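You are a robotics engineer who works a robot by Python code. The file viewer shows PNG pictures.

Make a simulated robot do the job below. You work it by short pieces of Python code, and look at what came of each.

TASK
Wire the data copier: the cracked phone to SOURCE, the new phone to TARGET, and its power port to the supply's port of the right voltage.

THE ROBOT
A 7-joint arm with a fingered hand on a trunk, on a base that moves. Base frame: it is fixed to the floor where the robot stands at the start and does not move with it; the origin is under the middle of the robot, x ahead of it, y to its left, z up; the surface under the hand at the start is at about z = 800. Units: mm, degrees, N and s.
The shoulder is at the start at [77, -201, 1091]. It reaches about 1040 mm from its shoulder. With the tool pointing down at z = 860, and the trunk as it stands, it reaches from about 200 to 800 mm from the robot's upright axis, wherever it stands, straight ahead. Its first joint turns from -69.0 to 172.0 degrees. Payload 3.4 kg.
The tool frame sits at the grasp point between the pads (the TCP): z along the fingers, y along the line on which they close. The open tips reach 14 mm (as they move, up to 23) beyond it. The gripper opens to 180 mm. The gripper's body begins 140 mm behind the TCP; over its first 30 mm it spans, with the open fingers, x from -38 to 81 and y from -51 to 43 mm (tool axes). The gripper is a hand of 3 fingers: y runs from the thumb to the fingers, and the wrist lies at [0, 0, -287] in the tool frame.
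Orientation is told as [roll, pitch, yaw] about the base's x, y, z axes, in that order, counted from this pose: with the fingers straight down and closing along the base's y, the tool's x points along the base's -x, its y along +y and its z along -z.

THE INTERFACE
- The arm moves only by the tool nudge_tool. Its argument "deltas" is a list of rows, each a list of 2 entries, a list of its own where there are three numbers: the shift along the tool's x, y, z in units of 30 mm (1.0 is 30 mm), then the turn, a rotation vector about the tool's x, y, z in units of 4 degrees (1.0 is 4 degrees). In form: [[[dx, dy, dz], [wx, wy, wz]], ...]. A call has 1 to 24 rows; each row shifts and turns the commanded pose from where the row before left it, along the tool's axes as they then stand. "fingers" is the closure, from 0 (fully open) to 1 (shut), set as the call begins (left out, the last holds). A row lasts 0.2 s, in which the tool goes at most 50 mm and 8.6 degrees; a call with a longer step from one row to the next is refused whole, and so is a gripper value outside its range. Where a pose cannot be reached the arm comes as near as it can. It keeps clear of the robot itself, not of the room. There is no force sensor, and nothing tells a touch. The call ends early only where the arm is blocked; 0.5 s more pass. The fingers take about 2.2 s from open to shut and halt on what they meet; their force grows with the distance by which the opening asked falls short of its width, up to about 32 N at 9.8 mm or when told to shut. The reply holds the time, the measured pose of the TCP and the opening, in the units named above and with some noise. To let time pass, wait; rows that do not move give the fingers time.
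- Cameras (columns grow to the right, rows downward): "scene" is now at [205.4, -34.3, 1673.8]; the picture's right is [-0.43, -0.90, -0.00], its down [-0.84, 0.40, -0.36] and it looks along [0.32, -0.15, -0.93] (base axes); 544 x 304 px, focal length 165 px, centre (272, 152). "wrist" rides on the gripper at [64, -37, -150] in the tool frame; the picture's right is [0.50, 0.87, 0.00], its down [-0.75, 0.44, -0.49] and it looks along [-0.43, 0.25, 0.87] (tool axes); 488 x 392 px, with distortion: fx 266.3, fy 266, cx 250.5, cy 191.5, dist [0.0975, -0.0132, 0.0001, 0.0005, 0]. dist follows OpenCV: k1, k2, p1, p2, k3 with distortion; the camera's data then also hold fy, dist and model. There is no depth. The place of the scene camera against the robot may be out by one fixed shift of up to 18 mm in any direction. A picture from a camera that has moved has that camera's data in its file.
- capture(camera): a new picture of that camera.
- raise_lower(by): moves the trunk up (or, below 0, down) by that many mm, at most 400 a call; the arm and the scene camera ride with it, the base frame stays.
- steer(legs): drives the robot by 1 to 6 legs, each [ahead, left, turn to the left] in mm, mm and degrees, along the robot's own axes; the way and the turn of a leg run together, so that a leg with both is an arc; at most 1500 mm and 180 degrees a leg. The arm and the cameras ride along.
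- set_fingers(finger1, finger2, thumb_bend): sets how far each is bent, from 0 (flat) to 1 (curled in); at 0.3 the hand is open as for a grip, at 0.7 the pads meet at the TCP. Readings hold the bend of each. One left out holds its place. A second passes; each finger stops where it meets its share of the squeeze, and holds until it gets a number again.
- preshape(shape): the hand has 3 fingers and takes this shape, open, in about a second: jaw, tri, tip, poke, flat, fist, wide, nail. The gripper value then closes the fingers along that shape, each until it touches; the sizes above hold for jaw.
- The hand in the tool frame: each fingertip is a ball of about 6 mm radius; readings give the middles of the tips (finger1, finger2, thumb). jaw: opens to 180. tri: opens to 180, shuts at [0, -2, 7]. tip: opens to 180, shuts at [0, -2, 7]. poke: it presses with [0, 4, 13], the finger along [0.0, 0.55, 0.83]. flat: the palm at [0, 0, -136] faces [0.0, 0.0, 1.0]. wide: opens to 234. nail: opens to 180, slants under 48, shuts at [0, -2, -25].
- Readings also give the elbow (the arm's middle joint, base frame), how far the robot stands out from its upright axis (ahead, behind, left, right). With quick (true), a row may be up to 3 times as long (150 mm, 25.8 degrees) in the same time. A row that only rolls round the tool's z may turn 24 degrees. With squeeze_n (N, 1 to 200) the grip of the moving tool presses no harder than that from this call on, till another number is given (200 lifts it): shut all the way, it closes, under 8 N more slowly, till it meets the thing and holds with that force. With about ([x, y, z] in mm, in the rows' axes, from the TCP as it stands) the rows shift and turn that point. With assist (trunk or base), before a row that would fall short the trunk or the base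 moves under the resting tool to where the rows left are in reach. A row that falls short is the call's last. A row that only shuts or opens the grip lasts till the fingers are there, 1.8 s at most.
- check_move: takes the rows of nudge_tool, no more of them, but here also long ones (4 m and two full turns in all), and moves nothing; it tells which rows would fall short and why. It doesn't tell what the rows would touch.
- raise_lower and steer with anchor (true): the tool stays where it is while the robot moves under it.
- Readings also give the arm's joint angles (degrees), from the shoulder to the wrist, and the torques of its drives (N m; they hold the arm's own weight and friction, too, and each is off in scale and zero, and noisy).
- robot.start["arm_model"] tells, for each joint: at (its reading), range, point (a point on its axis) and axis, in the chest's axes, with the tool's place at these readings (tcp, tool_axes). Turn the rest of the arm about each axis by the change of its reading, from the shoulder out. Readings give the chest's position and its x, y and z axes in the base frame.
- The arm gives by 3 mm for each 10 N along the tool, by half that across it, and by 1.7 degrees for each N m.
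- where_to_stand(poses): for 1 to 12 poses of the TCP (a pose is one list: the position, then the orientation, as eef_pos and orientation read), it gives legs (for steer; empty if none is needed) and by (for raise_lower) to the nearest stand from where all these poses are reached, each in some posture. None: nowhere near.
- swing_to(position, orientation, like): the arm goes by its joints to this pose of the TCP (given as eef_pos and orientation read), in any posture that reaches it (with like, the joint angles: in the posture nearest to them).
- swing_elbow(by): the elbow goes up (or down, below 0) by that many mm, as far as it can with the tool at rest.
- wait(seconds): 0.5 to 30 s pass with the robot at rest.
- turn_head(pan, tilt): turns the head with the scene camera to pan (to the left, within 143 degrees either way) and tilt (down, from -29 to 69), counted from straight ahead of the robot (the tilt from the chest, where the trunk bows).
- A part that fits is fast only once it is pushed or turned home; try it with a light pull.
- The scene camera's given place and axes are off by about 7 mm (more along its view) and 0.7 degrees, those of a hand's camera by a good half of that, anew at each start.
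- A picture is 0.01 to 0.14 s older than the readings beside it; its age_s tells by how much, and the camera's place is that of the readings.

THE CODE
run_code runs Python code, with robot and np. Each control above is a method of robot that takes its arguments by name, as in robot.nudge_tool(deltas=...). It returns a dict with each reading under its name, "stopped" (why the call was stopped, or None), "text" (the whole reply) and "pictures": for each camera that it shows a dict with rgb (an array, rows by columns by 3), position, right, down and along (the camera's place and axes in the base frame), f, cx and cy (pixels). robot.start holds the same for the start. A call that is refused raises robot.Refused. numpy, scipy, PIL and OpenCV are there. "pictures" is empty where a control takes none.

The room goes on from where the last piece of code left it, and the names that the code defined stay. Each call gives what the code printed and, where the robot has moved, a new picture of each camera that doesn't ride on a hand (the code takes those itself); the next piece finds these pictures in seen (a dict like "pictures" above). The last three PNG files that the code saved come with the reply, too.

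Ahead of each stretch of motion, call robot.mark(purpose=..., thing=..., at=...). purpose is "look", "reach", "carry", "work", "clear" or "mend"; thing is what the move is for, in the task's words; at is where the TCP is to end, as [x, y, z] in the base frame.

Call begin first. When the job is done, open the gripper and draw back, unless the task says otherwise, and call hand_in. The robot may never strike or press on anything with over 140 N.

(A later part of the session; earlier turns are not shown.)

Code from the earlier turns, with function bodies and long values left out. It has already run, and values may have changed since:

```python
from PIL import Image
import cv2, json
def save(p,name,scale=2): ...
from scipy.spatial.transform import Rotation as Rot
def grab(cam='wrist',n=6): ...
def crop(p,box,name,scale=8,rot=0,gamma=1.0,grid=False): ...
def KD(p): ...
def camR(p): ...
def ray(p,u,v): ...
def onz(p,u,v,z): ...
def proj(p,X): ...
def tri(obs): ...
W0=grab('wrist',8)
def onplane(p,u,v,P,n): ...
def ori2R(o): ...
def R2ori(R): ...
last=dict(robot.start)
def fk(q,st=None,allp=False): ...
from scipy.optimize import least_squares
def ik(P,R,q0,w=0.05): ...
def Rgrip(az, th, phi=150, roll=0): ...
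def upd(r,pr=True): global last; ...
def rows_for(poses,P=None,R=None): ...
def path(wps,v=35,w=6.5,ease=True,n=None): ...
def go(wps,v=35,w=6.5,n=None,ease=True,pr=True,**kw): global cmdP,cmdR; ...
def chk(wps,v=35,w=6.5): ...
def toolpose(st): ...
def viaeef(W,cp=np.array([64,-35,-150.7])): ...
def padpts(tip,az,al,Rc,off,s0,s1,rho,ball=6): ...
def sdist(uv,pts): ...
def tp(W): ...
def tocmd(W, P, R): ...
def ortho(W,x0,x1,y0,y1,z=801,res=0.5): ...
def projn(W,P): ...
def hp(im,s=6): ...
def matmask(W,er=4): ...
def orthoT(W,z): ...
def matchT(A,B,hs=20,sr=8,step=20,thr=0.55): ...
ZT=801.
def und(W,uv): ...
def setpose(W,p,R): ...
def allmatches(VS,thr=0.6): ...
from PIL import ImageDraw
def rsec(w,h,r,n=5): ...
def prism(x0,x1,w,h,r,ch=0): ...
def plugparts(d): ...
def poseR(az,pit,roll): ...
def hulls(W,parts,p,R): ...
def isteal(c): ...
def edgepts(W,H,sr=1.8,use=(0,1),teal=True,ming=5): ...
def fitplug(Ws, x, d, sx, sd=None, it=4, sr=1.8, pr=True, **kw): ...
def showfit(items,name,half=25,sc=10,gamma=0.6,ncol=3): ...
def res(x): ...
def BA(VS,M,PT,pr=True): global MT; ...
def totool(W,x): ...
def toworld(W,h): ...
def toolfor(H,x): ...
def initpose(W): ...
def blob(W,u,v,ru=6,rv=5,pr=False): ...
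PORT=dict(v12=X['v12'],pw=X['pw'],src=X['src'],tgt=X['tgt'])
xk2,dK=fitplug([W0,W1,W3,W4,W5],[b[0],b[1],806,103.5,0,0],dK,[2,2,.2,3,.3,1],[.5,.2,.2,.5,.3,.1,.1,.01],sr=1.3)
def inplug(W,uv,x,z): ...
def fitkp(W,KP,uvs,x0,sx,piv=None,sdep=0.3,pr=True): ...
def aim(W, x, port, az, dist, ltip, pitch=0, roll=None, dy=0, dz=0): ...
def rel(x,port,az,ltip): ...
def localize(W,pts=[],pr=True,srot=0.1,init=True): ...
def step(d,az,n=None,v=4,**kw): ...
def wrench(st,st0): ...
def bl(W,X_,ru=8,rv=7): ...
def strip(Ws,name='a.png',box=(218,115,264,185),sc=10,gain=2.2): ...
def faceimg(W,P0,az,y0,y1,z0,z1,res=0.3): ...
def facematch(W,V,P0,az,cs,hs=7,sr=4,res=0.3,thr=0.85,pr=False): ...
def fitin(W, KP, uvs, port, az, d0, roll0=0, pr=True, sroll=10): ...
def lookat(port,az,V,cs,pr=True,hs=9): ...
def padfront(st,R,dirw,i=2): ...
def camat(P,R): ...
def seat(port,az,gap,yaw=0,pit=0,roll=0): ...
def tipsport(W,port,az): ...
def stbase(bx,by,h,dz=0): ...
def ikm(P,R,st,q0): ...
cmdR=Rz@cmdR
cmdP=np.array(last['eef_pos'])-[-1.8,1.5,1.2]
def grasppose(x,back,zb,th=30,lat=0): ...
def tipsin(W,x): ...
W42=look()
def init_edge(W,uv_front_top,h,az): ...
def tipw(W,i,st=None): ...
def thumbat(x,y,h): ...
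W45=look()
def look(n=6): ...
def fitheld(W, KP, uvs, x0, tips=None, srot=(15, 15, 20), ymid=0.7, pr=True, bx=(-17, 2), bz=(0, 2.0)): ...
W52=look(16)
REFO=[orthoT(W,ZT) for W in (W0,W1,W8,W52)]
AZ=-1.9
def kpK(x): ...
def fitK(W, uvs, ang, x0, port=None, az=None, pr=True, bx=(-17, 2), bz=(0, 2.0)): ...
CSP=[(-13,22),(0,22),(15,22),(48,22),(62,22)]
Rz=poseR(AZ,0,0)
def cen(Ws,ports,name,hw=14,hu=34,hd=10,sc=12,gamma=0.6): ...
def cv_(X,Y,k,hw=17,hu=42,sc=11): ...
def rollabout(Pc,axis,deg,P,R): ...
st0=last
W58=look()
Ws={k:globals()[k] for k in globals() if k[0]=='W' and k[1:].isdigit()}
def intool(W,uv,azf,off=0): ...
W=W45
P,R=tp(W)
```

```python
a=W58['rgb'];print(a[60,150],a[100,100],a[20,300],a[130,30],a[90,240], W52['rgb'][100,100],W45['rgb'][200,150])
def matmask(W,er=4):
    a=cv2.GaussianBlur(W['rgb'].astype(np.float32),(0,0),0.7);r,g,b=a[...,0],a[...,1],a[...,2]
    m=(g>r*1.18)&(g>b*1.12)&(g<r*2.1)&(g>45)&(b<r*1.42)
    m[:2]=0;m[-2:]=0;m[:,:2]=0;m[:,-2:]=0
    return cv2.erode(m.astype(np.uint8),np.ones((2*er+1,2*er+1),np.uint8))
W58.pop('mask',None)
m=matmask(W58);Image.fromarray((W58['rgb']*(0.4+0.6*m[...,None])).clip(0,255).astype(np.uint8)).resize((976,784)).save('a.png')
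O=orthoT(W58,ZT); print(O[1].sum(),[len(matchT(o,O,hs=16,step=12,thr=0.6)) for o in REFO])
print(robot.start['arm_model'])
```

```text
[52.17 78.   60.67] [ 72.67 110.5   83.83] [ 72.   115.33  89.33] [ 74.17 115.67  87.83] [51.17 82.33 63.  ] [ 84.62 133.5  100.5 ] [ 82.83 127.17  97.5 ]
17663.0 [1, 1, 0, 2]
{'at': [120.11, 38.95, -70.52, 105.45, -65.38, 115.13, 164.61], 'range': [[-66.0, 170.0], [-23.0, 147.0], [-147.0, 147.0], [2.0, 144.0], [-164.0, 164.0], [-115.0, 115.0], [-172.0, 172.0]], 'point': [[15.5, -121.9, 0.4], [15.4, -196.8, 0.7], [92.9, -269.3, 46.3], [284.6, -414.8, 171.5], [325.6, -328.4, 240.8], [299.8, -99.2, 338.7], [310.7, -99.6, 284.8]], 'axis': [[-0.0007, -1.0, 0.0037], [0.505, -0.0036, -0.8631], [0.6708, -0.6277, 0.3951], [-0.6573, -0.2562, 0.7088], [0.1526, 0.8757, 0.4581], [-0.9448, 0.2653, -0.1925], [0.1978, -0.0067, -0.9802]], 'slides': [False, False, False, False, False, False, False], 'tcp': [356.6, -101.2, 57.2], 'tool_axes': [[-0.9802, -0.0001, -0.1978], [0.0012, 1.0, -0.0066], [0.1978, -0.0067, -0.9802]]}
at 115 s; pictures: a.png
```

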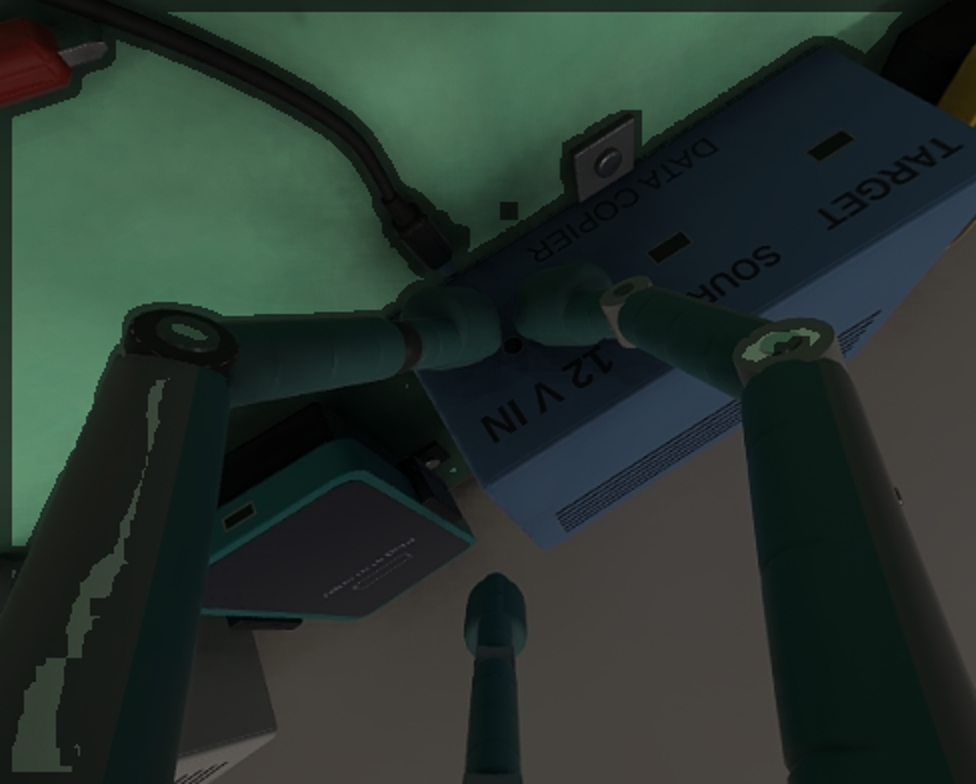

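```python
def localize(W,pts=[],pr=True,srot=0.1,init=True,hs=16,stp=12):
    if init: initpose(W)
    p0,R0_=W['position'].copy(),camR(W)
    for it in range(2):
        O=orthoT(W,ZT);Xs=[];Us=[]
        for o in REFO:
            m=matchT(o,O,hs=hs,step=stp,thr=0.6)
            if len(m): Xs.append(np.c_[m[:,:2],np.full(len(m),ZT)]);Us.append(und(W,projn(W,np.c_[m[:,2:4],np.full(len(m),ZT)])))
        nm=sum(map(len,Xs))
        if nm<12: Xs=[];Us=[];nm=0
        if nm==0 and not pts:
            if pr: print('loc: nothing')
            return
        wt=[np.full(nm,1/0.25/max(1,np.sqrt(nm/40)))]
        for Xw,uv in pts: Xs.append([Xw]);Us.append(und(W,uv));wt.append([1/0.1])
        Xs=np.vstack(Xs);Us=np.vstack(Us);wt=np.concatenate(wt)
        def f(x):
            c=(Xs-p0-x[:3])@(R0_@Rot.from_rotvec(np.radians(x[3:])).as_matrix())
            return np.r_[((c[:,:2]/c[:,2:]-Us[:,:2])*266*wt[:,None]).ravel(),x[:3]/2,x[3:]/srot]
        s=least_squares(f,np.zeros(6),loss='soft_l1');setpose(W,p0+s.x[:3],R0_@Rot.from_rotvec(np.radians(s.x[3:])).as_matrix())
    if pr: print('loc n',nm,s.x,'mat res',np.median(np.abs(s.fun[:2*nm]/np.repeat(wt[:nm],2))).round(2) if nm else None,'pt res',[(projn(W,a)[0]-b).round(2).tolist() for a,b in pts],'vs cmd',tp(W)[0]-W['cmd'][0])
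def portpts(W,names):
    o=[]
    for k in names:
        u,v=projn(W,PORT[k])[0];r={'pw':(7,7),'src':(14,12),'tgt':(16,13),'teal':(11,10),'v12':(7,7),'v5':(7,7)}[k]
        o.append((PORT[k],blob(W,u,v,*r)))
    return o
initpose(W58)
localize(W58,portpts(W58,['pw','src','tgt','teal'])+facematch(W58,W52,PORT['pw'],AZ,CSP,hs=9))
X=np.array(onz(W58,220,132,ZT+5)).ravel();print(X)
xk1,_=fitplug([W58],np.r_[X,-2,0,0],dK,[3,3,0.05,10,0.1,0.1],sr=3)
xk1,_=fitplug([W58],xk1,dK,[3,3,0.05,10,0.1,0.1])
showfit([(W58,xk1,dK)],'a.png',half=35,sc=10)
```

```text
loc n 0 [ 1.4  -1.88 -2.13  0.02  0.71 -0.28] mat res None pt res [[-0.47, 0.08], [0.2, -0.15], [0.04, 0.15], [-0.02, 13.57], [-0.19, -0.07], [-0.02, -0.3]] vs cmd [-1.54 -0.82  0.82]
[649.34  -1.84 806.  ]
pose [644.47  -1.43 805.98   7.42  -0.    -0.04] dims [20.27 10.05 10.    2.22  9.35  5.28  5.3   2.65] n [102] rms 0.33
pose [644.62  -1.4  805.96   7.51  -0.01  -0.09] dims [20.27 10.05 10.    2.22  9.35  5.28  5.3   2.65] n [104] rms 0.34
at 115 s; pictures: a.png
```

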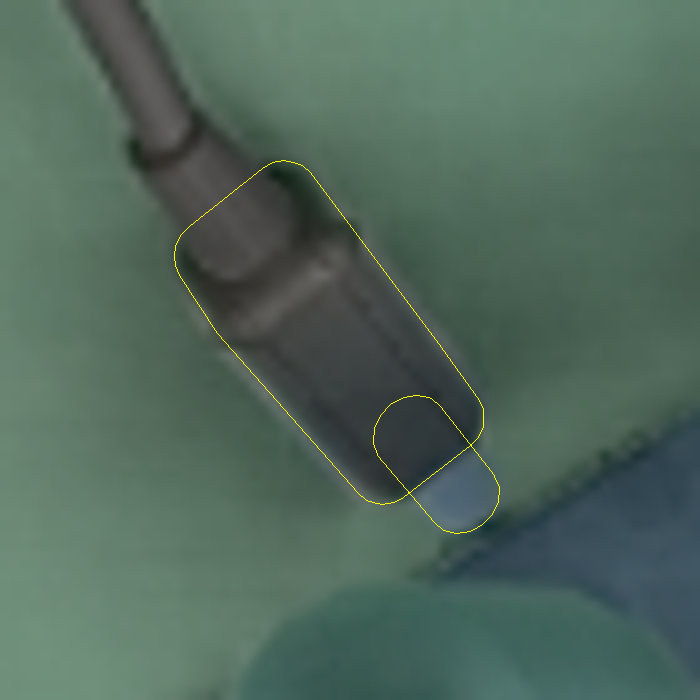

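```python
initpose(W58)
pp=portpts(W58,['pw','src','tgt'])+[(PORT['teal'],blob(W58,119.5,258,9,8,True))]
localize(W58,pp);localize(W58,pp+facematch(W58,W52,PORT['pw'],AZ,CSP,hs=9),init=False)
X=np.array(onz(W58,220,132,ZT+5)).ravel();print(X)
xk1,_=fitplug([W58],np.r_[X-[4,0,0],7,0,0],dK,[3,3,0.05,10,0.1,0.1],sr=3)
xk1,_=fitplug([W58],xk1,dK,[3,3,0.05,10,0.1,0.1])
q0=np.array(last['joint angles'])
for nm,P,azs in [('pw',[645,3,845],[-2]),('k1',[630,-3,812],[7.5]),('teal',[640,-100,845],[-2]),('yel',[650,232,845],[-2]),('tgt',[650,127,845],[-2]),('rA',[510,-50,812],[80]),('wA',[378,0,812],[97])]:
    for th,phi in [(10,150),(20,150),(30,150),(10,90),(10,210)]:
        q,e=ikm(np.array(P,float),Rgrip(azs[0],th,phi),last,q0)[:2]
        print(nm,th,phi,np.round(q),round(e,1))
```

```text
blob 111.8 250.78 area 12.7
loc n 0 [ 2.5  -0.5   0.63  0.06  0.32 -1.9 ] mat res None pt res [[-2.25, -2.19], [-0.15, -0.21], [1.45, 2.14], [0.15, 0.23]] vs cmd [-0.8  -0.53  2.86]
loc n 0 [ 0.32 -2.41 -3.77  0.03  0.97  1.17] mat res None pt res [[-1.39, -0.21], [0.05, -0.02], [0.1, 1.05], [0.04, 6.81], [-1.39, -0.18]] vs cmd [ 0.12 -0.41  0.39]
[650.7   -1.53 806.  ]
pose [645.93  -1.14 805.98   8.08  -0.01  -0.05] dims [20.27 10.05 10.    2.22  9.35  5.28  5.3   2.65] n [107] rms 0.44
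pose [645.97  -1.15 805.95   8.2   -0.01  -0.11] dims [20.27 10.05 10.    2.22  9.35  5.28  5.3   2.65] n [105] rms 0.35
pw 10 150 [108.  40. -98.  60. -86.  80. 132.] 0.0
pw 20 150 [  96.   47.  -77.   73. -102.   79.  137.] 0.0
pw 30 150 [  78.   50.  -54.   85. -117.   79.  139.] 0.0
pw 10 90 [  72.   20.   -9.   66. -156.  115.  172.] 4.3
pw 10 210 [106.  40. -94.  60. -88.  82.  72.] 0.1
k1 10 150 [101.  43. -90.  63. -91.  80. 122.] 0.0
k1 20 150 [  90.   50.  -74.   75. -101.   76.  126.] 0.0
k1 30 150 [  81.   55.  -64.   84. -107.   68.  128.] 0.0
k1 10 90 [  72.   31.  -26.   66. -136.  107.  172.] 0.1
k1 10 210 [101.  43. -91.  63. -90.  80.  62.] 0.0
teal 10 150 [103.  44. -89.  49. -90.  83. 117.] 0.0
teal 20 150 [ 98.  52. -82.  64. -95.  75. 123.] 0.0
teal 30 150 [  90.   59.  -73.   75. -101.   67.  128.] 0.0
teal 10 90 [  81.   35.  -32.   52. -133.  103.  171.] 0.1
teal 10 210 [105.  44. -92.  49. -88.  82.  57.] 0.0
yel 10 150 [108.  22. -97.  66. -88.  81. 156.] 0.0
yel 20 150 [  86.   24.  -61.   80. -121.   94.  158.] 0.1
yel 30 150 [  75.   25.  -48.   92. -136.   96.  158.] 0.1
yel 10 90 [  67.    0.   -7.   72. -164.  115.  172.] 58.9
yel 10 210 [109.  22. -99.  66. -86.  80.  96.] 0.0
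tgt 10 150 [107.  31. -95.  65. -89.  82. 146.] 0.1
tgt 20 150 [  90.   36.  -68.   79. -112.   87.  150.] 0.0
tgt 30 150 [  75.   37.  -48.   91. -128.   89.  150.] 0.0
tgt 10 90 [  68.    8.   -6.   72. -164.  115.  172.] 36.4
tgt 10 210 [108.  31. -98.  65. -87.  80.  86.] 0.0
rA 10 150 [105.  59. -99.  73. -77.  84.  44.] 0.0
rA 20 150 [ 97.  61. -90.  69. -71.  84.  37.] 0.0
rA 30 150 [ 89.  61. -81.  64. -64.  86.  30.] 0.0
rA 10 90 [106.  58. -99.  73. -76.  83. 104.] 0.0
rA 10 210 [105.  58. -99.  73. -77.  83. -16.] 0.0
wA 10 150 [106.  73. -98. 102. -79.  85.  40.] 0.0
wA 20 150 [101.  75. -96.  96. -70.  84.  32.] 0.0
wA 30 150 [ 97.  75. -95.  90. -61.  84.  23.] 0.0
wA 10 90 [106.  73. -98. 102. -79.  85. 100.] 0.0
wA 10 210 [106.  73. -98. 102. -79.  85. -20.] 0.0
at 115 s; pictures: none, as the robot has not moved
```

```python
import linecache,re
ks=sorted([k for k in linecache.cache if re.fullmatch(r'code\d+',k)],key=lambda s:int(s[4:]))
initpose(W58);pp=portpts(W58,['pw','src','tgt']);localize(W58,pp);localize(W58,pp+facematch(W58,W52,PORT['pw'],AZ,CSP,hs=9),init=False)
xk1,_=fitplug([W58],xk1,dK,[3,3,0.05,10,0.1,0.1],sr=3);xk1,_=fitplug([W58],xk1,dK,[3,3,0.05,10,0.1,0.1])
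robot.mark(purpose='mend',thing='power cable plug that fell out of the pinch',at=[630.,-3.,818.])
upd(robot.set_fingers(finger1=0.66,thumb_bend=0.635,finger2=0.0))
W59=look();initpose(W59)
Image.fromarray(np.clip(W59['rgb'],0,255).astype(np.uint8)).resize((976,784),Image.BICUBIC).save('b.png')
```

```text
loc n 0 [ 0.03 -0.36 -0.17 -0.01 -0.03 -0.17] mat res None pt res [[-0.01, 0.05], [0.06, -0.05], [-0.05, -0.0]] vs cmd [-3.38 -1.06  1.84]
loc n 0 [ 0.26  0.17 -0.48 -0.01  0.04  0.07] mat res None pt res [[-0.16, 0.43], [0.04, 0.13], [0.02, -0.03], [-0.0, -0.06], [0.04, -0.2]] vs cmd [-3.07 -0.81  1.45]
pose [643.52  -1.41 805.94   7.06  -0.02  -0.15] dims [20.27 10.05 10.    2.22  9.35  5.28  5.3   2.65] n [105] rms 0.33
pose [643.5   -1.43 805.92   6.98  -0.02  -0.19] dims [20.27 10.05 10.    2.22  9.35  5.28  5.3   2.65] n [104] rms 0.33
t 116.2 stop None P [645.9  -1.8 847. ] dP [-1.15  0.47 -0.38] dR [ 0.08  0.27 -0.12] q [66.4, 53.9, -41.7, 80.8, -98.7, 67.3, 147.9] bend [0.66, 0.0, 0.63] tips [[12.7, 7.6, 7.1], [-119.3, 69.3, -15.4], [0.6, -22.5, 7.5]]
at 116 s; pictures: scene, b.png
```

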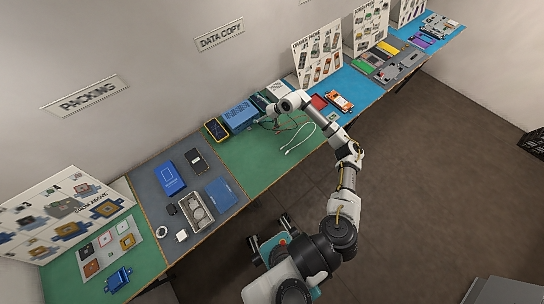

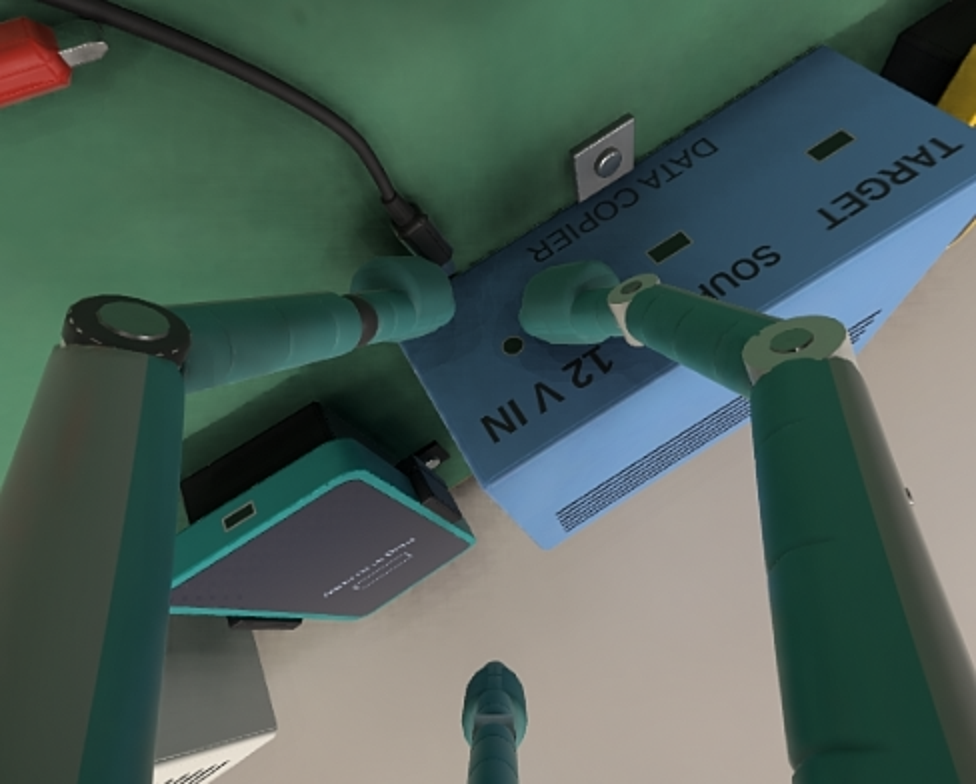

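```python
def pinchpose(x,back,zb,th,mid,lat=0,az=None):
    az=x[3] if az is None else az
    R=poseR(x[3],0,0);G=x[:3]+R@[-back,lat,0];G[2]=ZT+zb;Rg=Rgrip(az,th);return G-Rg@np.array(mid),Rg
MK=np.array([4.4,-6.5,7.5])
Pg,Rg=pinchpose(xk1,15,17,25,MK)
Pc,Rc=tocmd(W58,Pg,Rg);print(Pc,cmdP)
Rm=Rot.from_rotvec(0.6*Rot.from_matrix(Rc@cmdR.T).as_rotvec()).as_matrix()@cmdR
wps=[(np.array([Pc[0]-1,Pc[1],838.]),Rm),(Pc,Rc)]
chk(wps)
robot.mark(purpose='mend',thing='power cable plug that fell out of the pinch',at=[float(v) for v in Pc])
go(wps,v=10,w=5)
W60=look();initpose(W60)
Image.fromarray(np.clip(W60['rgb'],0,255).astype(np.uint8)).resize((976,784),Image.BICUBIC).save('b.png')
```

```text
[634.47   1.35 826.33] [647.05  -2.27 847.38]
every row is in reach
fingertips at the last pose, as now bent (base frame): [[628.0, 15.0, 817.0], [750.0, 17.0, 898.0], [628.0, -17.0, 815.0]]
t 118.6 stop None P [632.4   3.1 827.2] dP [-2.07  1.75  0.87] dR [-0.03  0.22 -0.2 ] q [77.3, 49.3, -52.3, 81.6, -111.9, 81.3, 127.3] bend [0.66, 0.0, 0.63] tips [[12.7, 7.6, 7.1], [-120.6, 68.9, -14.6], [0.6, -22.5, 7.5]]
at 119 s; pictures: scene, b.png
```

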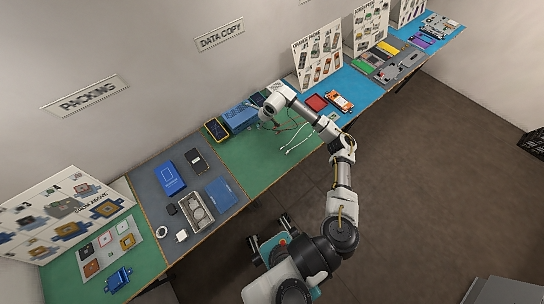

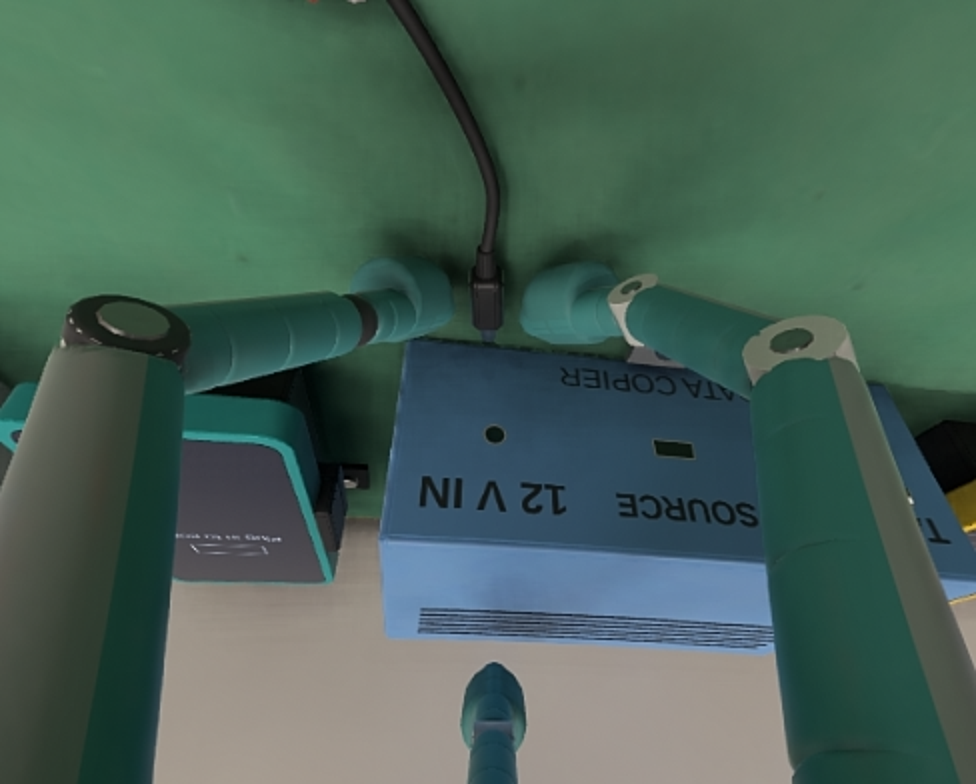

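```python
W60=look(16);initpose(W60);localize(W60,pr=False)
pp=portpts(W60,['pw','src']);localize(W60,pp+facematch(W60,W52,PORT['pw'],AZ,CSP,hs=9),init=False)
xk1,d_=fitplug([W58,W60],xk1,dK,[3,3,0.3,10,0.1,0.1],sd=[.5,.3,.3,.3,1,.3,.3,.5],sr=2)
tipsin(W60,xk1)
showfit([(W58,xk1,d_),(W60,xk1,d_)],'a.png',half=28,sc=10)
crop(W60,(230,205,360,240),'b.png',10,gamma=0.6)
```

```text
loc n 129 [-0.01  0.49  0.    0.02 -0.12 -0.05] mat res 0.22 pt res [[-0.04, -0.2], [-0.14, -0.0], [0.02, -0.02], [0.07, -0.12], [0.05, -0.05], [0.09, -0.07], [0.16, 0.12]] vs cmd [-3.27 -1.02  2.62]
pose [643.43  -1.3  806.01   7.38  -0.02  -0.2 ] dims [20.41  9.68  9.98  2.35  8.75  5.44  5.31  2.66] n [100, 92] rms 0.55
   tips in plug frame [array([-15.25,  16.17,  13.46]), array([-19.59, -15.9 ,  11.1 ])]
at 119 s; pictures: a.png, b.png
```

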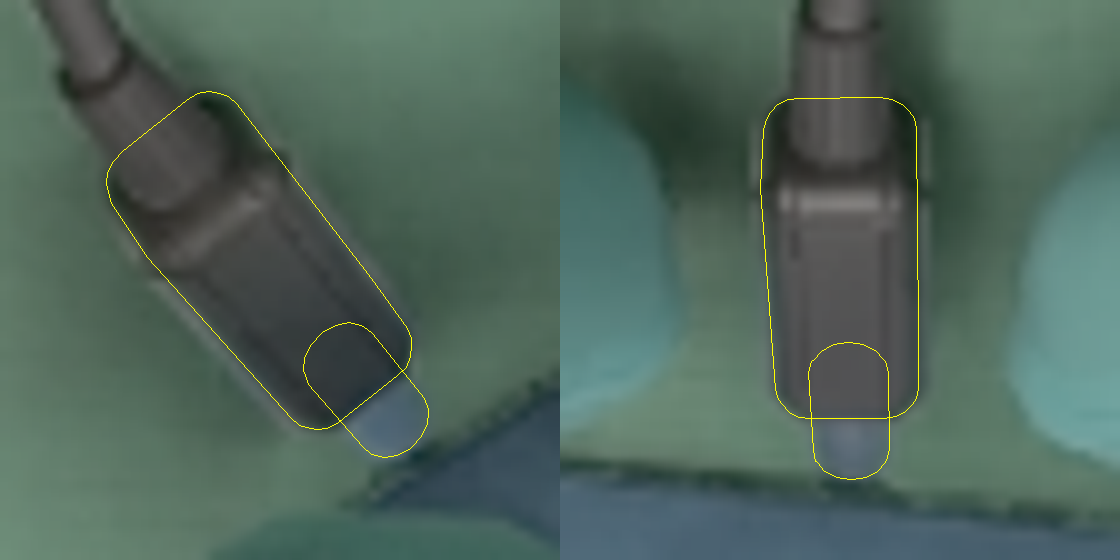

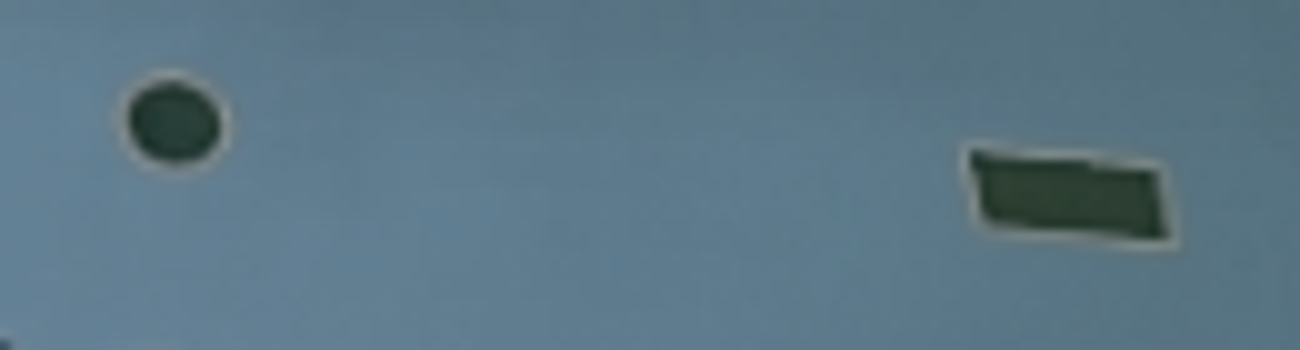

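```python
st0=last
step([-0.5,0.2,-10.5],xk1[3],n=4)
print('F',wrench(last,st0))
def lookc(names=['pw','src'],pr=True,ref=None,cs=None):
    W=look();initpose(W);localize(W,pr=False)
    pp=portpts(W,names) if names else []
    localize(W,pp+facematch(W,ref or W52,PORT['pw'],AZ,cs or CSP,hs=9),init=False,pr=pr);return W
W61=lookc();tipsin(W61,xk1)
strip([W60,W61],'a.png',box=(215,115,275,190),sc=9,gain=1.8)
```

```text
t 120.0 stop None P [630.9   3.2 819.5] dP [-3.05  1.71  3.67] dR [-0.16 -0.05 -0.2 ] q [76.5, 49.4, -52.4, 81.9, -112.3, 80.5, 127.4] bend [0.66, 0.0, 0.64] tips [[12.7, 7.6, 7.1], [-120.6, 68.9, -14.6], [-0.1, -20.6, 8.0]]
F [ 1.49  0.28 -6.41]
loc n 122 [-0.27  0.6  -0.11 -0.08 -0.16 -0.07] mat res 0.2 pt res [[0.03, -0.21], [-0.11, 0.04], [0.06, -0.05], [0.1, -0.11], [0.07, 0.04], [0.11, 0.01], [0.21, 0.25]] vs cmd [-4.24 -0.94  5.96]
   tips in plug frame [array([-16.67,  16.53,   6.24]), array([-19.39, -14.27,   4.22])]
at 120 s; pictures: scene, a.png
```

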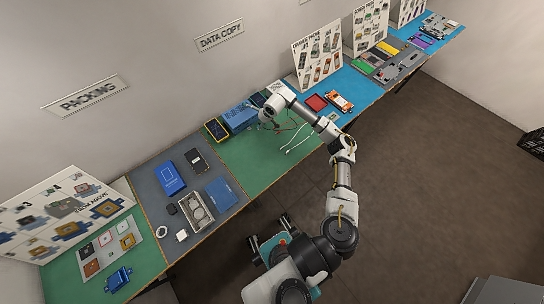

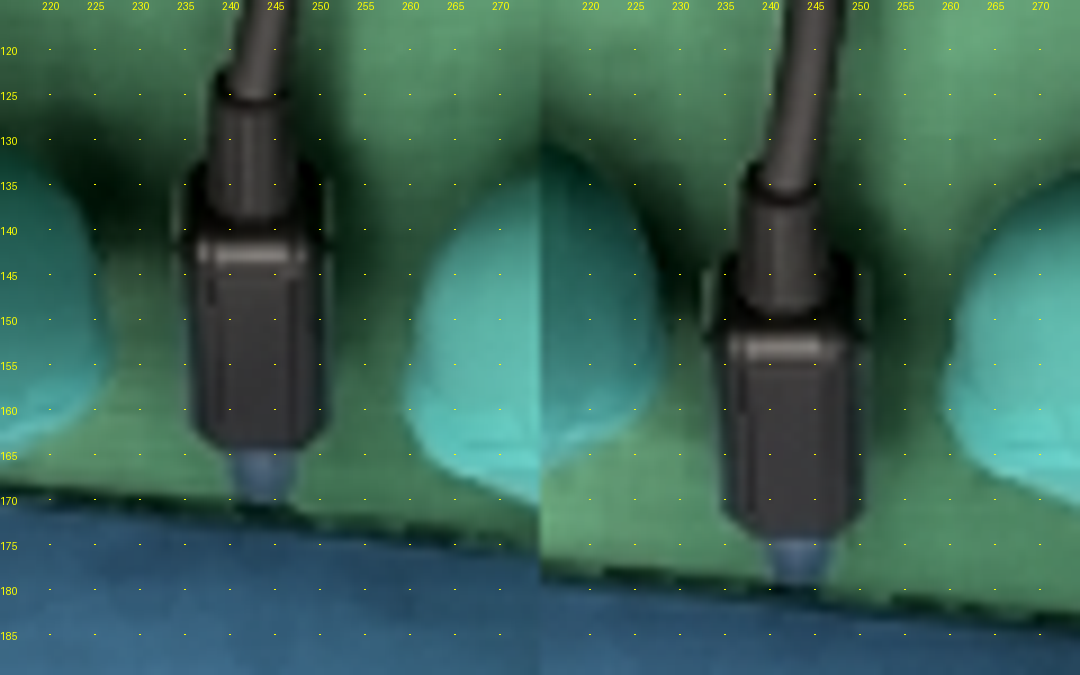

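```python
Rk=poseR(xk1[3],0,0);off=cmdP-tp(W61)[0]
Pc=xk1[:3]+Rk@[-18,0,5]+off
P1,R1=rollabout(Pc,Rk[:,0],-4,cmdP+Rk@[0.8,0.8,0],cmdR)
go([(P1,R1)],n=2);print('F',wrench(last,st0))
upd(robot.set_fingers(finger1=0.69,thumb_bend=0.685));print('F',wrench(last,st0))
W62=lookc();tipsin(W62,xk1)
strip([W61,W62],'a.png',box=(215,115,275,190),sc=9,gain=1.8)
```

```text
t 121.1 stop None P [632.1   5.1 819.4] dP [-2.45  1.98  3.9 ] dR [-0.13  0.08 -0.23] q [77.5, 48.9, -53.9, 84.0, -116.0, 81.6, 129.3] bend [0.66, 0.0, 0.64] tips [[12.6, 6.1, 7.0], [-120.6, 68.9, -14.6], [-0.7, -21.8, 8.1]]
F [ 1.91 -1.15 -5.6 ]
t 122.3 stop None P [632.7   4.2 818.4] dP [-1.85  1.08  2.9 ] dR [-0.05  0.04 -0.19] q [77.4, 48.9, -53.9, 84.0, -116.0, 81.5, 129.3] bend [0.68, 0.0, 0.69] tips [[9.4, 5.1, 8.2], [-120.6, 68.9, -14.6], [1.0, -12.4, 9.7]]
F [ 0.22 -1.15 -4.34]
loc n 136 [ 0.08  0.35  0.06  0.06 -0.08 -0.04] mat res 0.19 pt res [[-0.08, -0.17], [-0.08, -0.1], [-0.02, 0.0], [0.03, -0.04], [0.05, -0.06], [0.16, 0.0], [0.27, 0.19]] vs cmd [-3.77 -0.18  5.02]
   tips in plug frame [array([-13.48,  14.25,   4.08]), array([-14.41,  -5.19,   3.47])]
at 122 s; pictures: scene, a.png
```

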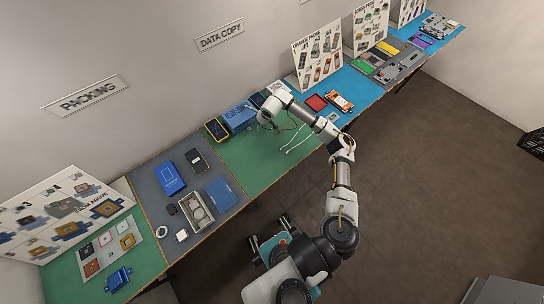

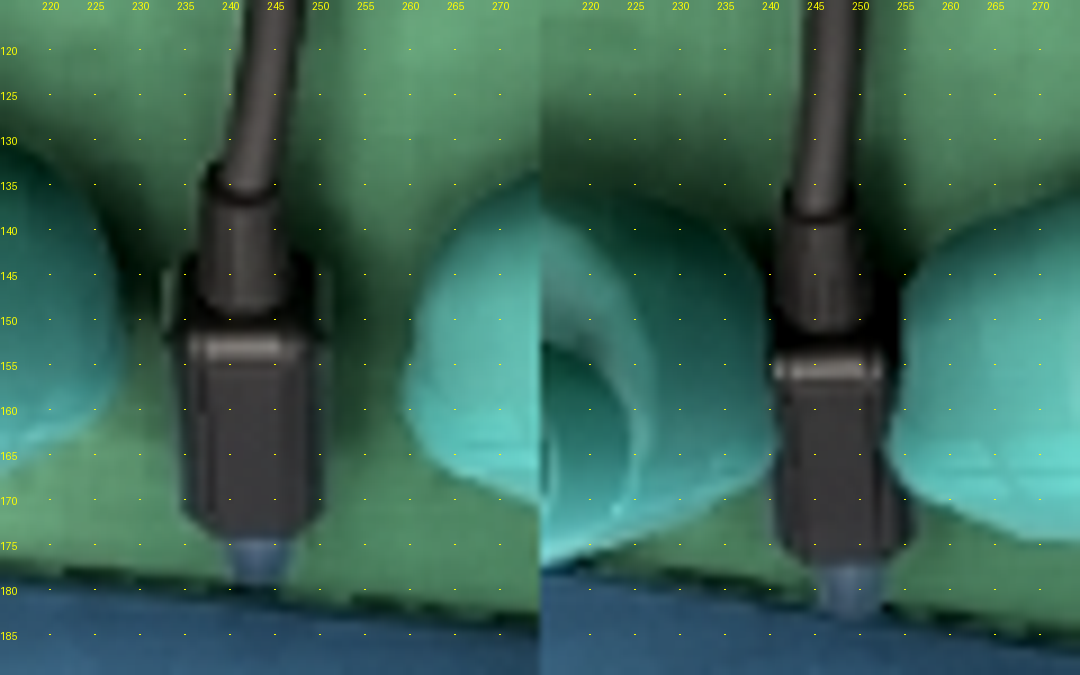

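```python
x62=fitK(W62,[(248.5,177.2),(246.5,155.7),(245.5,137.5),(249,183)],0,np.r_[xk1[:3]+Rk@[1.5,4.5,0],10,0,0],bx=(-15.5,3),bz=(3.8,0.3))
Pe,Re=aim(W62,x62,PORT['pw'],AZ,8,9.3,dz=1.0)
# the hand is pressed about 2.5 mm into its give now
Pe=Pe+[0,0,2.5]
robot.mark(purpose='carry',thing='power cable plug to the copier power port',at=[float(v) for v in Pe])
go([(cmdP+[-1,0,10],cmdR),(Pe,Re)],v=7,w=3)
W63=lookc(['src'])
crop(W63,(228,125,272,198),'a.png',13,gamma=0.6,grid=5)
print(projn(W63,PORT['pw']));t=rel(toworld(W63,totool(W62,x62)),PORT['pw'],AZ,9.3)
```

```text
plug [645.58   4.15 805.55   9.67  -1.61  -2.74] res [-0.12 -0.   -0.1  -0.15  0.1   0.1   0.1   0.01] balls [array([-16.1,   9.6,   4.6]), array([-17.7,  -9.8,   3. ])]  
t 124.3 stop None P [631.    7.1 853.9] dP [-0.67  1.17 -0.19] dR [-0.16  0.17  0.01] q [80.7, 47.6, -53.6, 87.5, -120.6, 87.6, 143.9] bend [0.68, 0.0, 0.69] tips [[12.2, 1.5, 8.3], [-120.6, 68.9, -14.6], [0.3, -12.3, 9.9]]
loc n 205 [-0.1   0.19  0.05 -0.01 -0.02 -0.03] mat res 0.11 pt res [[1.05, -0.2], [-0.08, 0.07], [-0.02, -0.05], [0.03, -0.01], [0.03, -0.04], [0.14, 0.2]] vs cmd [-2.73 -0.12  2.08]
[[249.3  184.65]]
tip rel port (axial,left,up) [-7.01  0.29  0.48] yaw 0.5 pitch -0.2 roll -2.7
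at 124 s; pictures: scene, a.png
```

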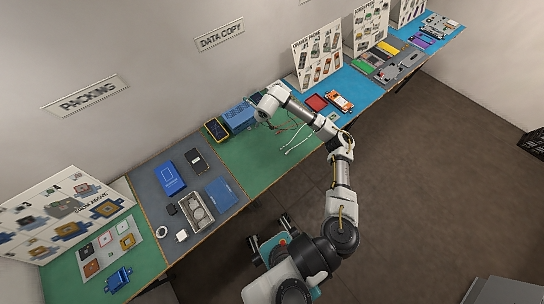

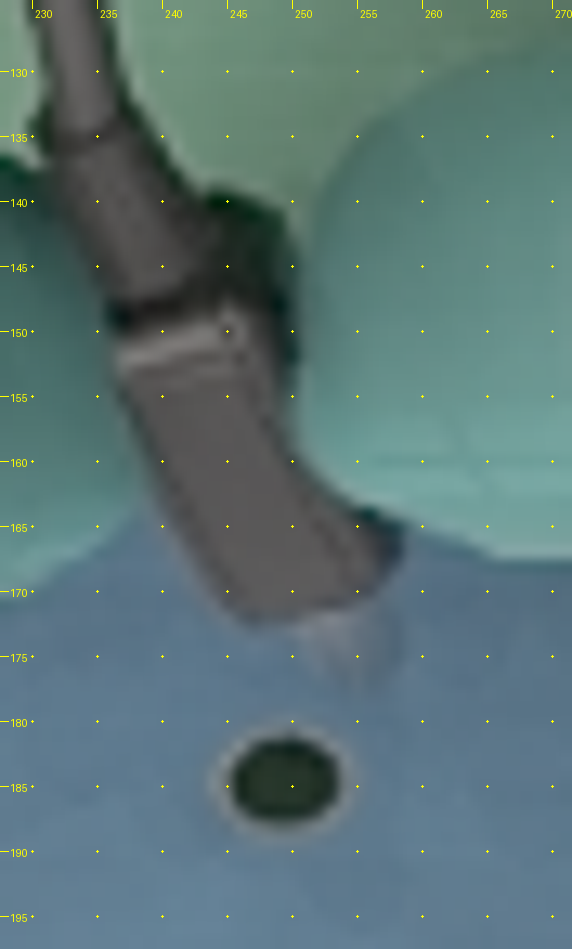

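```python
def ballview(Ws,name,box=(195,122,305,190),sc=5,ncol=2,gamma=0.7):
    x0,y0,x1,y1=box;T=[]
    for k in Ws:
        W=globals()[k];im=Image.fromarray(((np.clip(W['rgb'][y0:y1,x0:x1],0,255)/255)**gamma*255).astype(np.uint8)).resize(((x1-x0)*sc,(y1-y0)*sc),Image.BICUBIC);d=ImageDraw.Draw(im)
        P,R=tp(W)
        for i in(0,2):
            X=P+R@np.array(W['st']['fingertips'][i]);u,v=(projn(W,X)[0]-[x0,y0]+.5)*sc;r=6.3*266/np.linalg.norm(X-W['position'])*sc
            d.ellipse([u-r,v-r,u+r,v+r],outline=(255,255,0))
        d.text((2,2),k+str(W['st']['fingertips'][0])+str(W['st']['fingertips'][2]),fill=(255,255,255));T.append(np.array(im))
    while len(T)%ncol:T.append(T[0]*0)
    Image.fromarray(np.vstack([np.hstack(T[i:i+ncol]) for i in range(0,len(T),ncol)])).save(name)
ballview(['W45','W47','W8','W52','W62','W63'],'a.png')
```

```text
at 124 s; pictures: a.png
```

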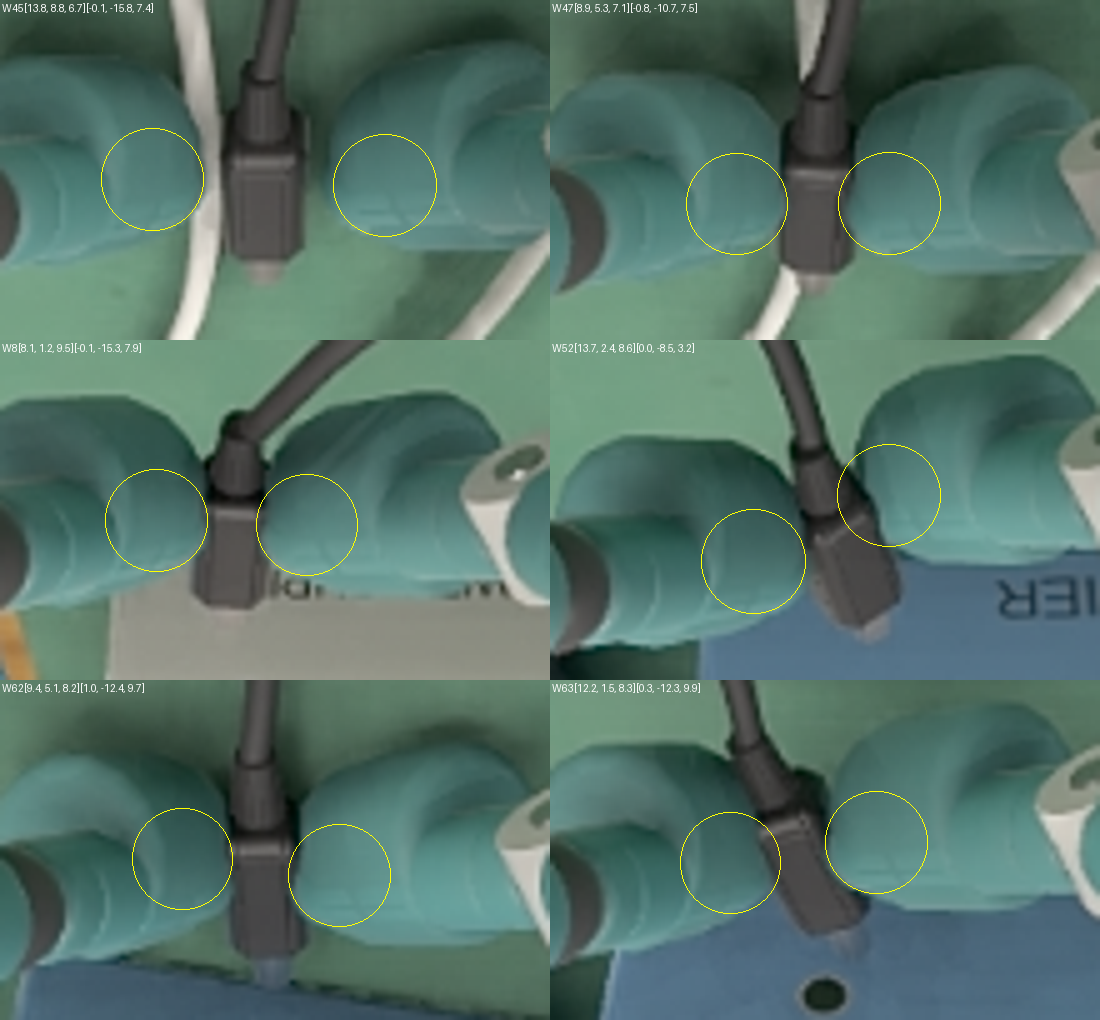

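```python
x0=toworld(W63,totool(W62,x62));x0[3]+=15
x63=fitK(W63,[(249.5,172),(241,151.2),(233.7,134.5),(256,177.6)],-16,x0,bx=(-16,3),bz=(3.6,0.8))
rel(x63,PORT['pw'],AZ,9.3)
x63b,_=fitplug([W63],x63,dK,[.5,.5,.5,6,6,8]);rel(x63b,PORT['pw'],AZ,9.3)
showfit([(W63,x63,dK),(W63,x63b,dK)],'a.png',half=28,sc=10)
Pe,Re=aim(W63,x63,PORT['pw'],AZ,5,9.3,dz=0.5)
Rq=Rot.from_euler('z',-12,degrees=True).as_matrix()@Re
chk([(Pe,Re),(Pe+Rz@[18,0,0],Rq)])
print(ikm(Pe,Re,last,np.array(last['joint angles'])),ikm(Pe+Rz@[18,0,0],Rq,last,np.array(last['joint angles'])))
```

```text
plug [640.1    5.73 840.3   13.33  -3.23  -6.13] res [ 1.7   0.08 -0.81  0.39  0.29 -0.38 -0.97 -0.13] balls [array([-13.8,  10.1,   3.9]), array([-15.8,  -8.1,   3.2])]  
tip rel port (axial,left,up) [-11.36   4.13  -1.27] yaw 15.2 pitch -3.2 roll -6.1
pose [640.59   6.26 840.41  13.65   0.1   -9.  ] dims [20.27 10.05 10.    2.22  9.35  5.28  5.3   2.65] n [45] rms 0.38
tip rel port (axial,left,up) [-10.88   4.72  -0.62] yaw 15.6 pitch 0.1 roll -9.0
every row is in reach
fingertips at the last pose, as now bent (base frame): [[653.0, 15.0, 842.0], [751.0, -49.0, 936.0], [646.0, -2.0, 843.0]]
(array([  74.16,   41.67,  -43.22,   89.38, -134.56,   95.21,  157.1 ]), np.float64(0.05458848419276253), np.float64(14.897300149535994)) (array([  75.21,   34.95,  -41.51,   84.23, -143.46,  100.97,  165.3 ]), np.float64(0.09047368063363578), np.float64(6.7044972256659605))
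at 124 s; pictures: scene, a.png
```

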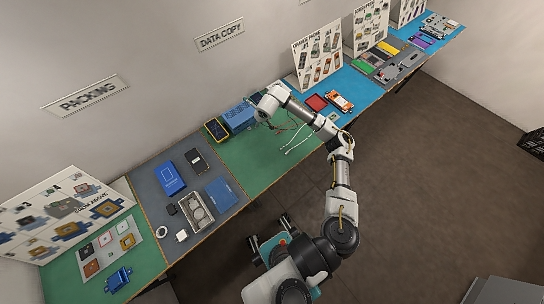

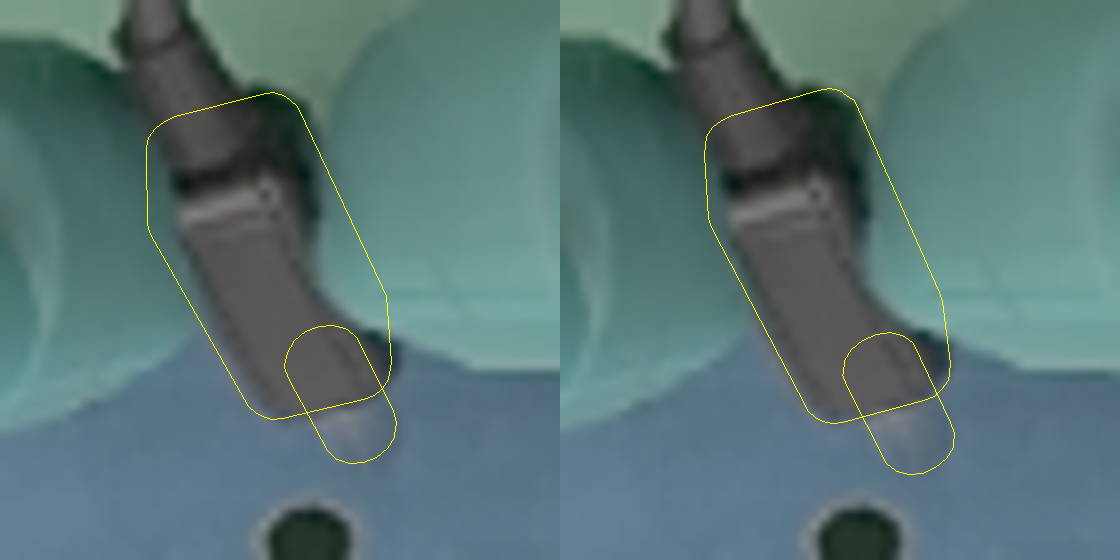

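```python
crop(W63,(226,128,266,182),'a.png',18,gamma=0.55,grid=5)
```

```text
at 124 s; pictures: a.png
```

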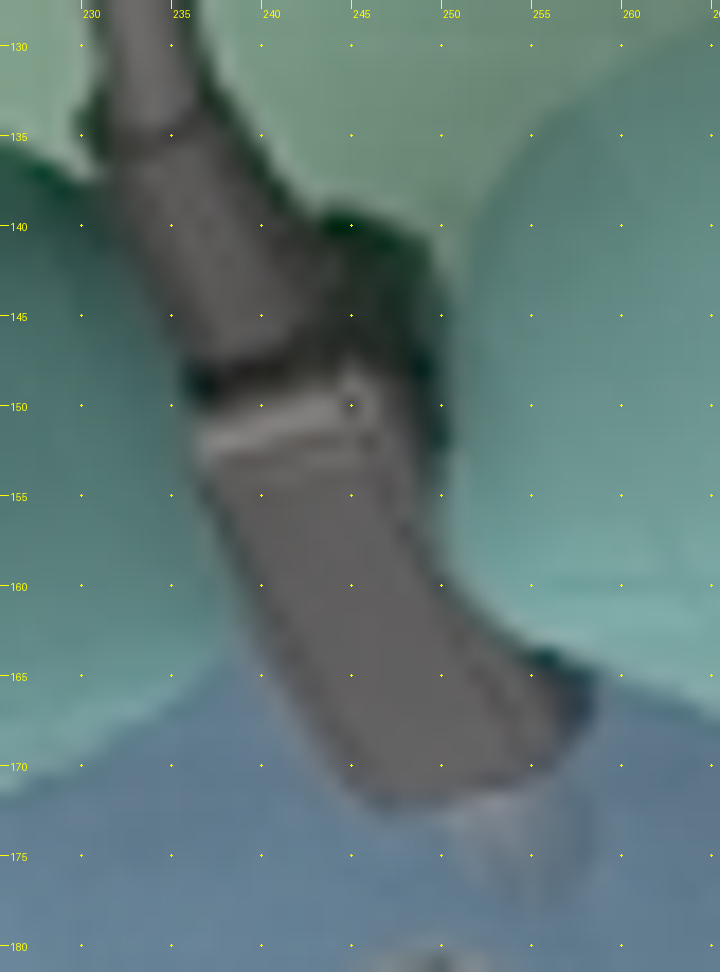

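```python
x63=0.5*(x63+x63b);x63[4]=-1
Pe,Re=aim(W63,x63,PORT['pw'],AZ,4.5,9.3,dz=0.6)
robot.mark(purpose='work',thing='power cable plug into the copier power port',at=[float(v) for v in Pe])
go([(Pe,Re)],v=5,w=3.5)
W64=lookc([])
crop(W64,(226,128,270,190),'a.png',16,gamma=0.55,grid=5)
print(projn(W64,PORT['pw']));x64=toworld(W64,totool(W63,x63));t=rel(x64,PORT['pw'],AZ,9.3)
```

```text
t 126.1 stop None P [636.7   7.9 855.2] dP [-1.26  1.09  0.01] dR [ 0.12  0.32 -0.22] q [82.2, 43.7, -54.5, 87.1, -127.7, 93.3, 160.7] bend [0.68, 0.0, 0.69] tips [[12.7, 1.1, 7.4], [-120.6, 68.9, -14.6], [0.3, -12.3, 9.9]]
loc n 243 [-0.09 -0.15 -0.22 -0.04  0.02 -0.  ] mat res 0.1 pt res [[-0.14, 0.06], [-0.07, -0.06], [-0.03, -0.01], [0.08, -0.04]] vs cmd [-3.37 -0.28  2.22]
[[257.55 177.91]]
tip rel port (axial,left,up) [-5.14 -0.24  0.74] yaw -0.2 pitch -0.0 roll -7.5
at 126 s; pictures: scene, a.png
```

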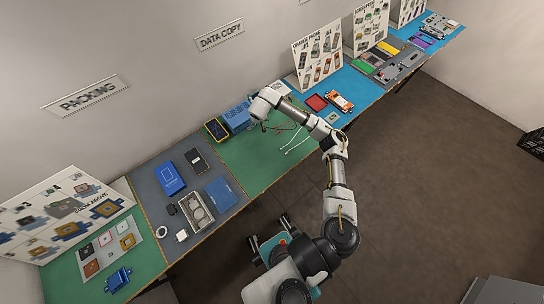

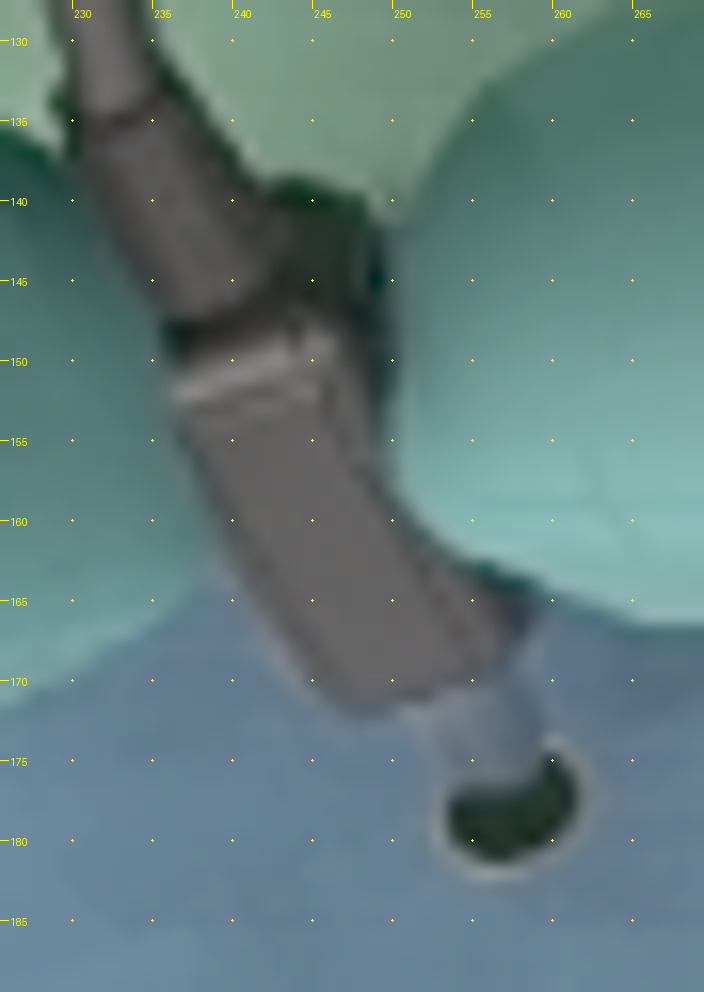

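```python
def tipfix(W,x,uv,ltip):
    # move the plug's tip sideways to the line of sight through uv, turning about the pinch
    R=poseR(*x[3:]);T=x[:3]+R[:,0]*ltip;d=np.array(onplane(W,uv[0],uv[1],T,(T-W['position'])/np.linalg.norm(T-W['position']))).ravel();return d
T=x64[:3]+poseR(*x64[3:])[:,0]*9.3;print(projn(W64,T))
x64b,_=fitplug([W64],x64,dK,[.4,.4,.3,5,3,5]);rel(x64b,PORT['pw'],AZ,9.3);print(projn(W64,x64b[:3]+poseR(*x64b[3:])[:,0]*9.3))
t=Rz.T@(tipfix(W64,x64,(255.8,173.8),9.3)-PORT['pw']);print(t)
showfit([(W64,x64,dK),(W64,x64b,dK)],'a.png',half=28,sc=10)
```

```text
[[255.04 174.54]]
pose [645.76   4.29 841.53  -0.06  -0.39 -12.67] dims [20.27 10.05 10.    2.22  9.35  5.28  5.3   2.65] n [43] rms 0.29
tip rel port (axial,left,up) [-5.31  0.73  0.41] yaw 1.8 pitch -0.4 roll -12.7
[[256.33 173.84]]
[-5.29  0.33  0.3 ]
at 126 s; pictures: a.png
```

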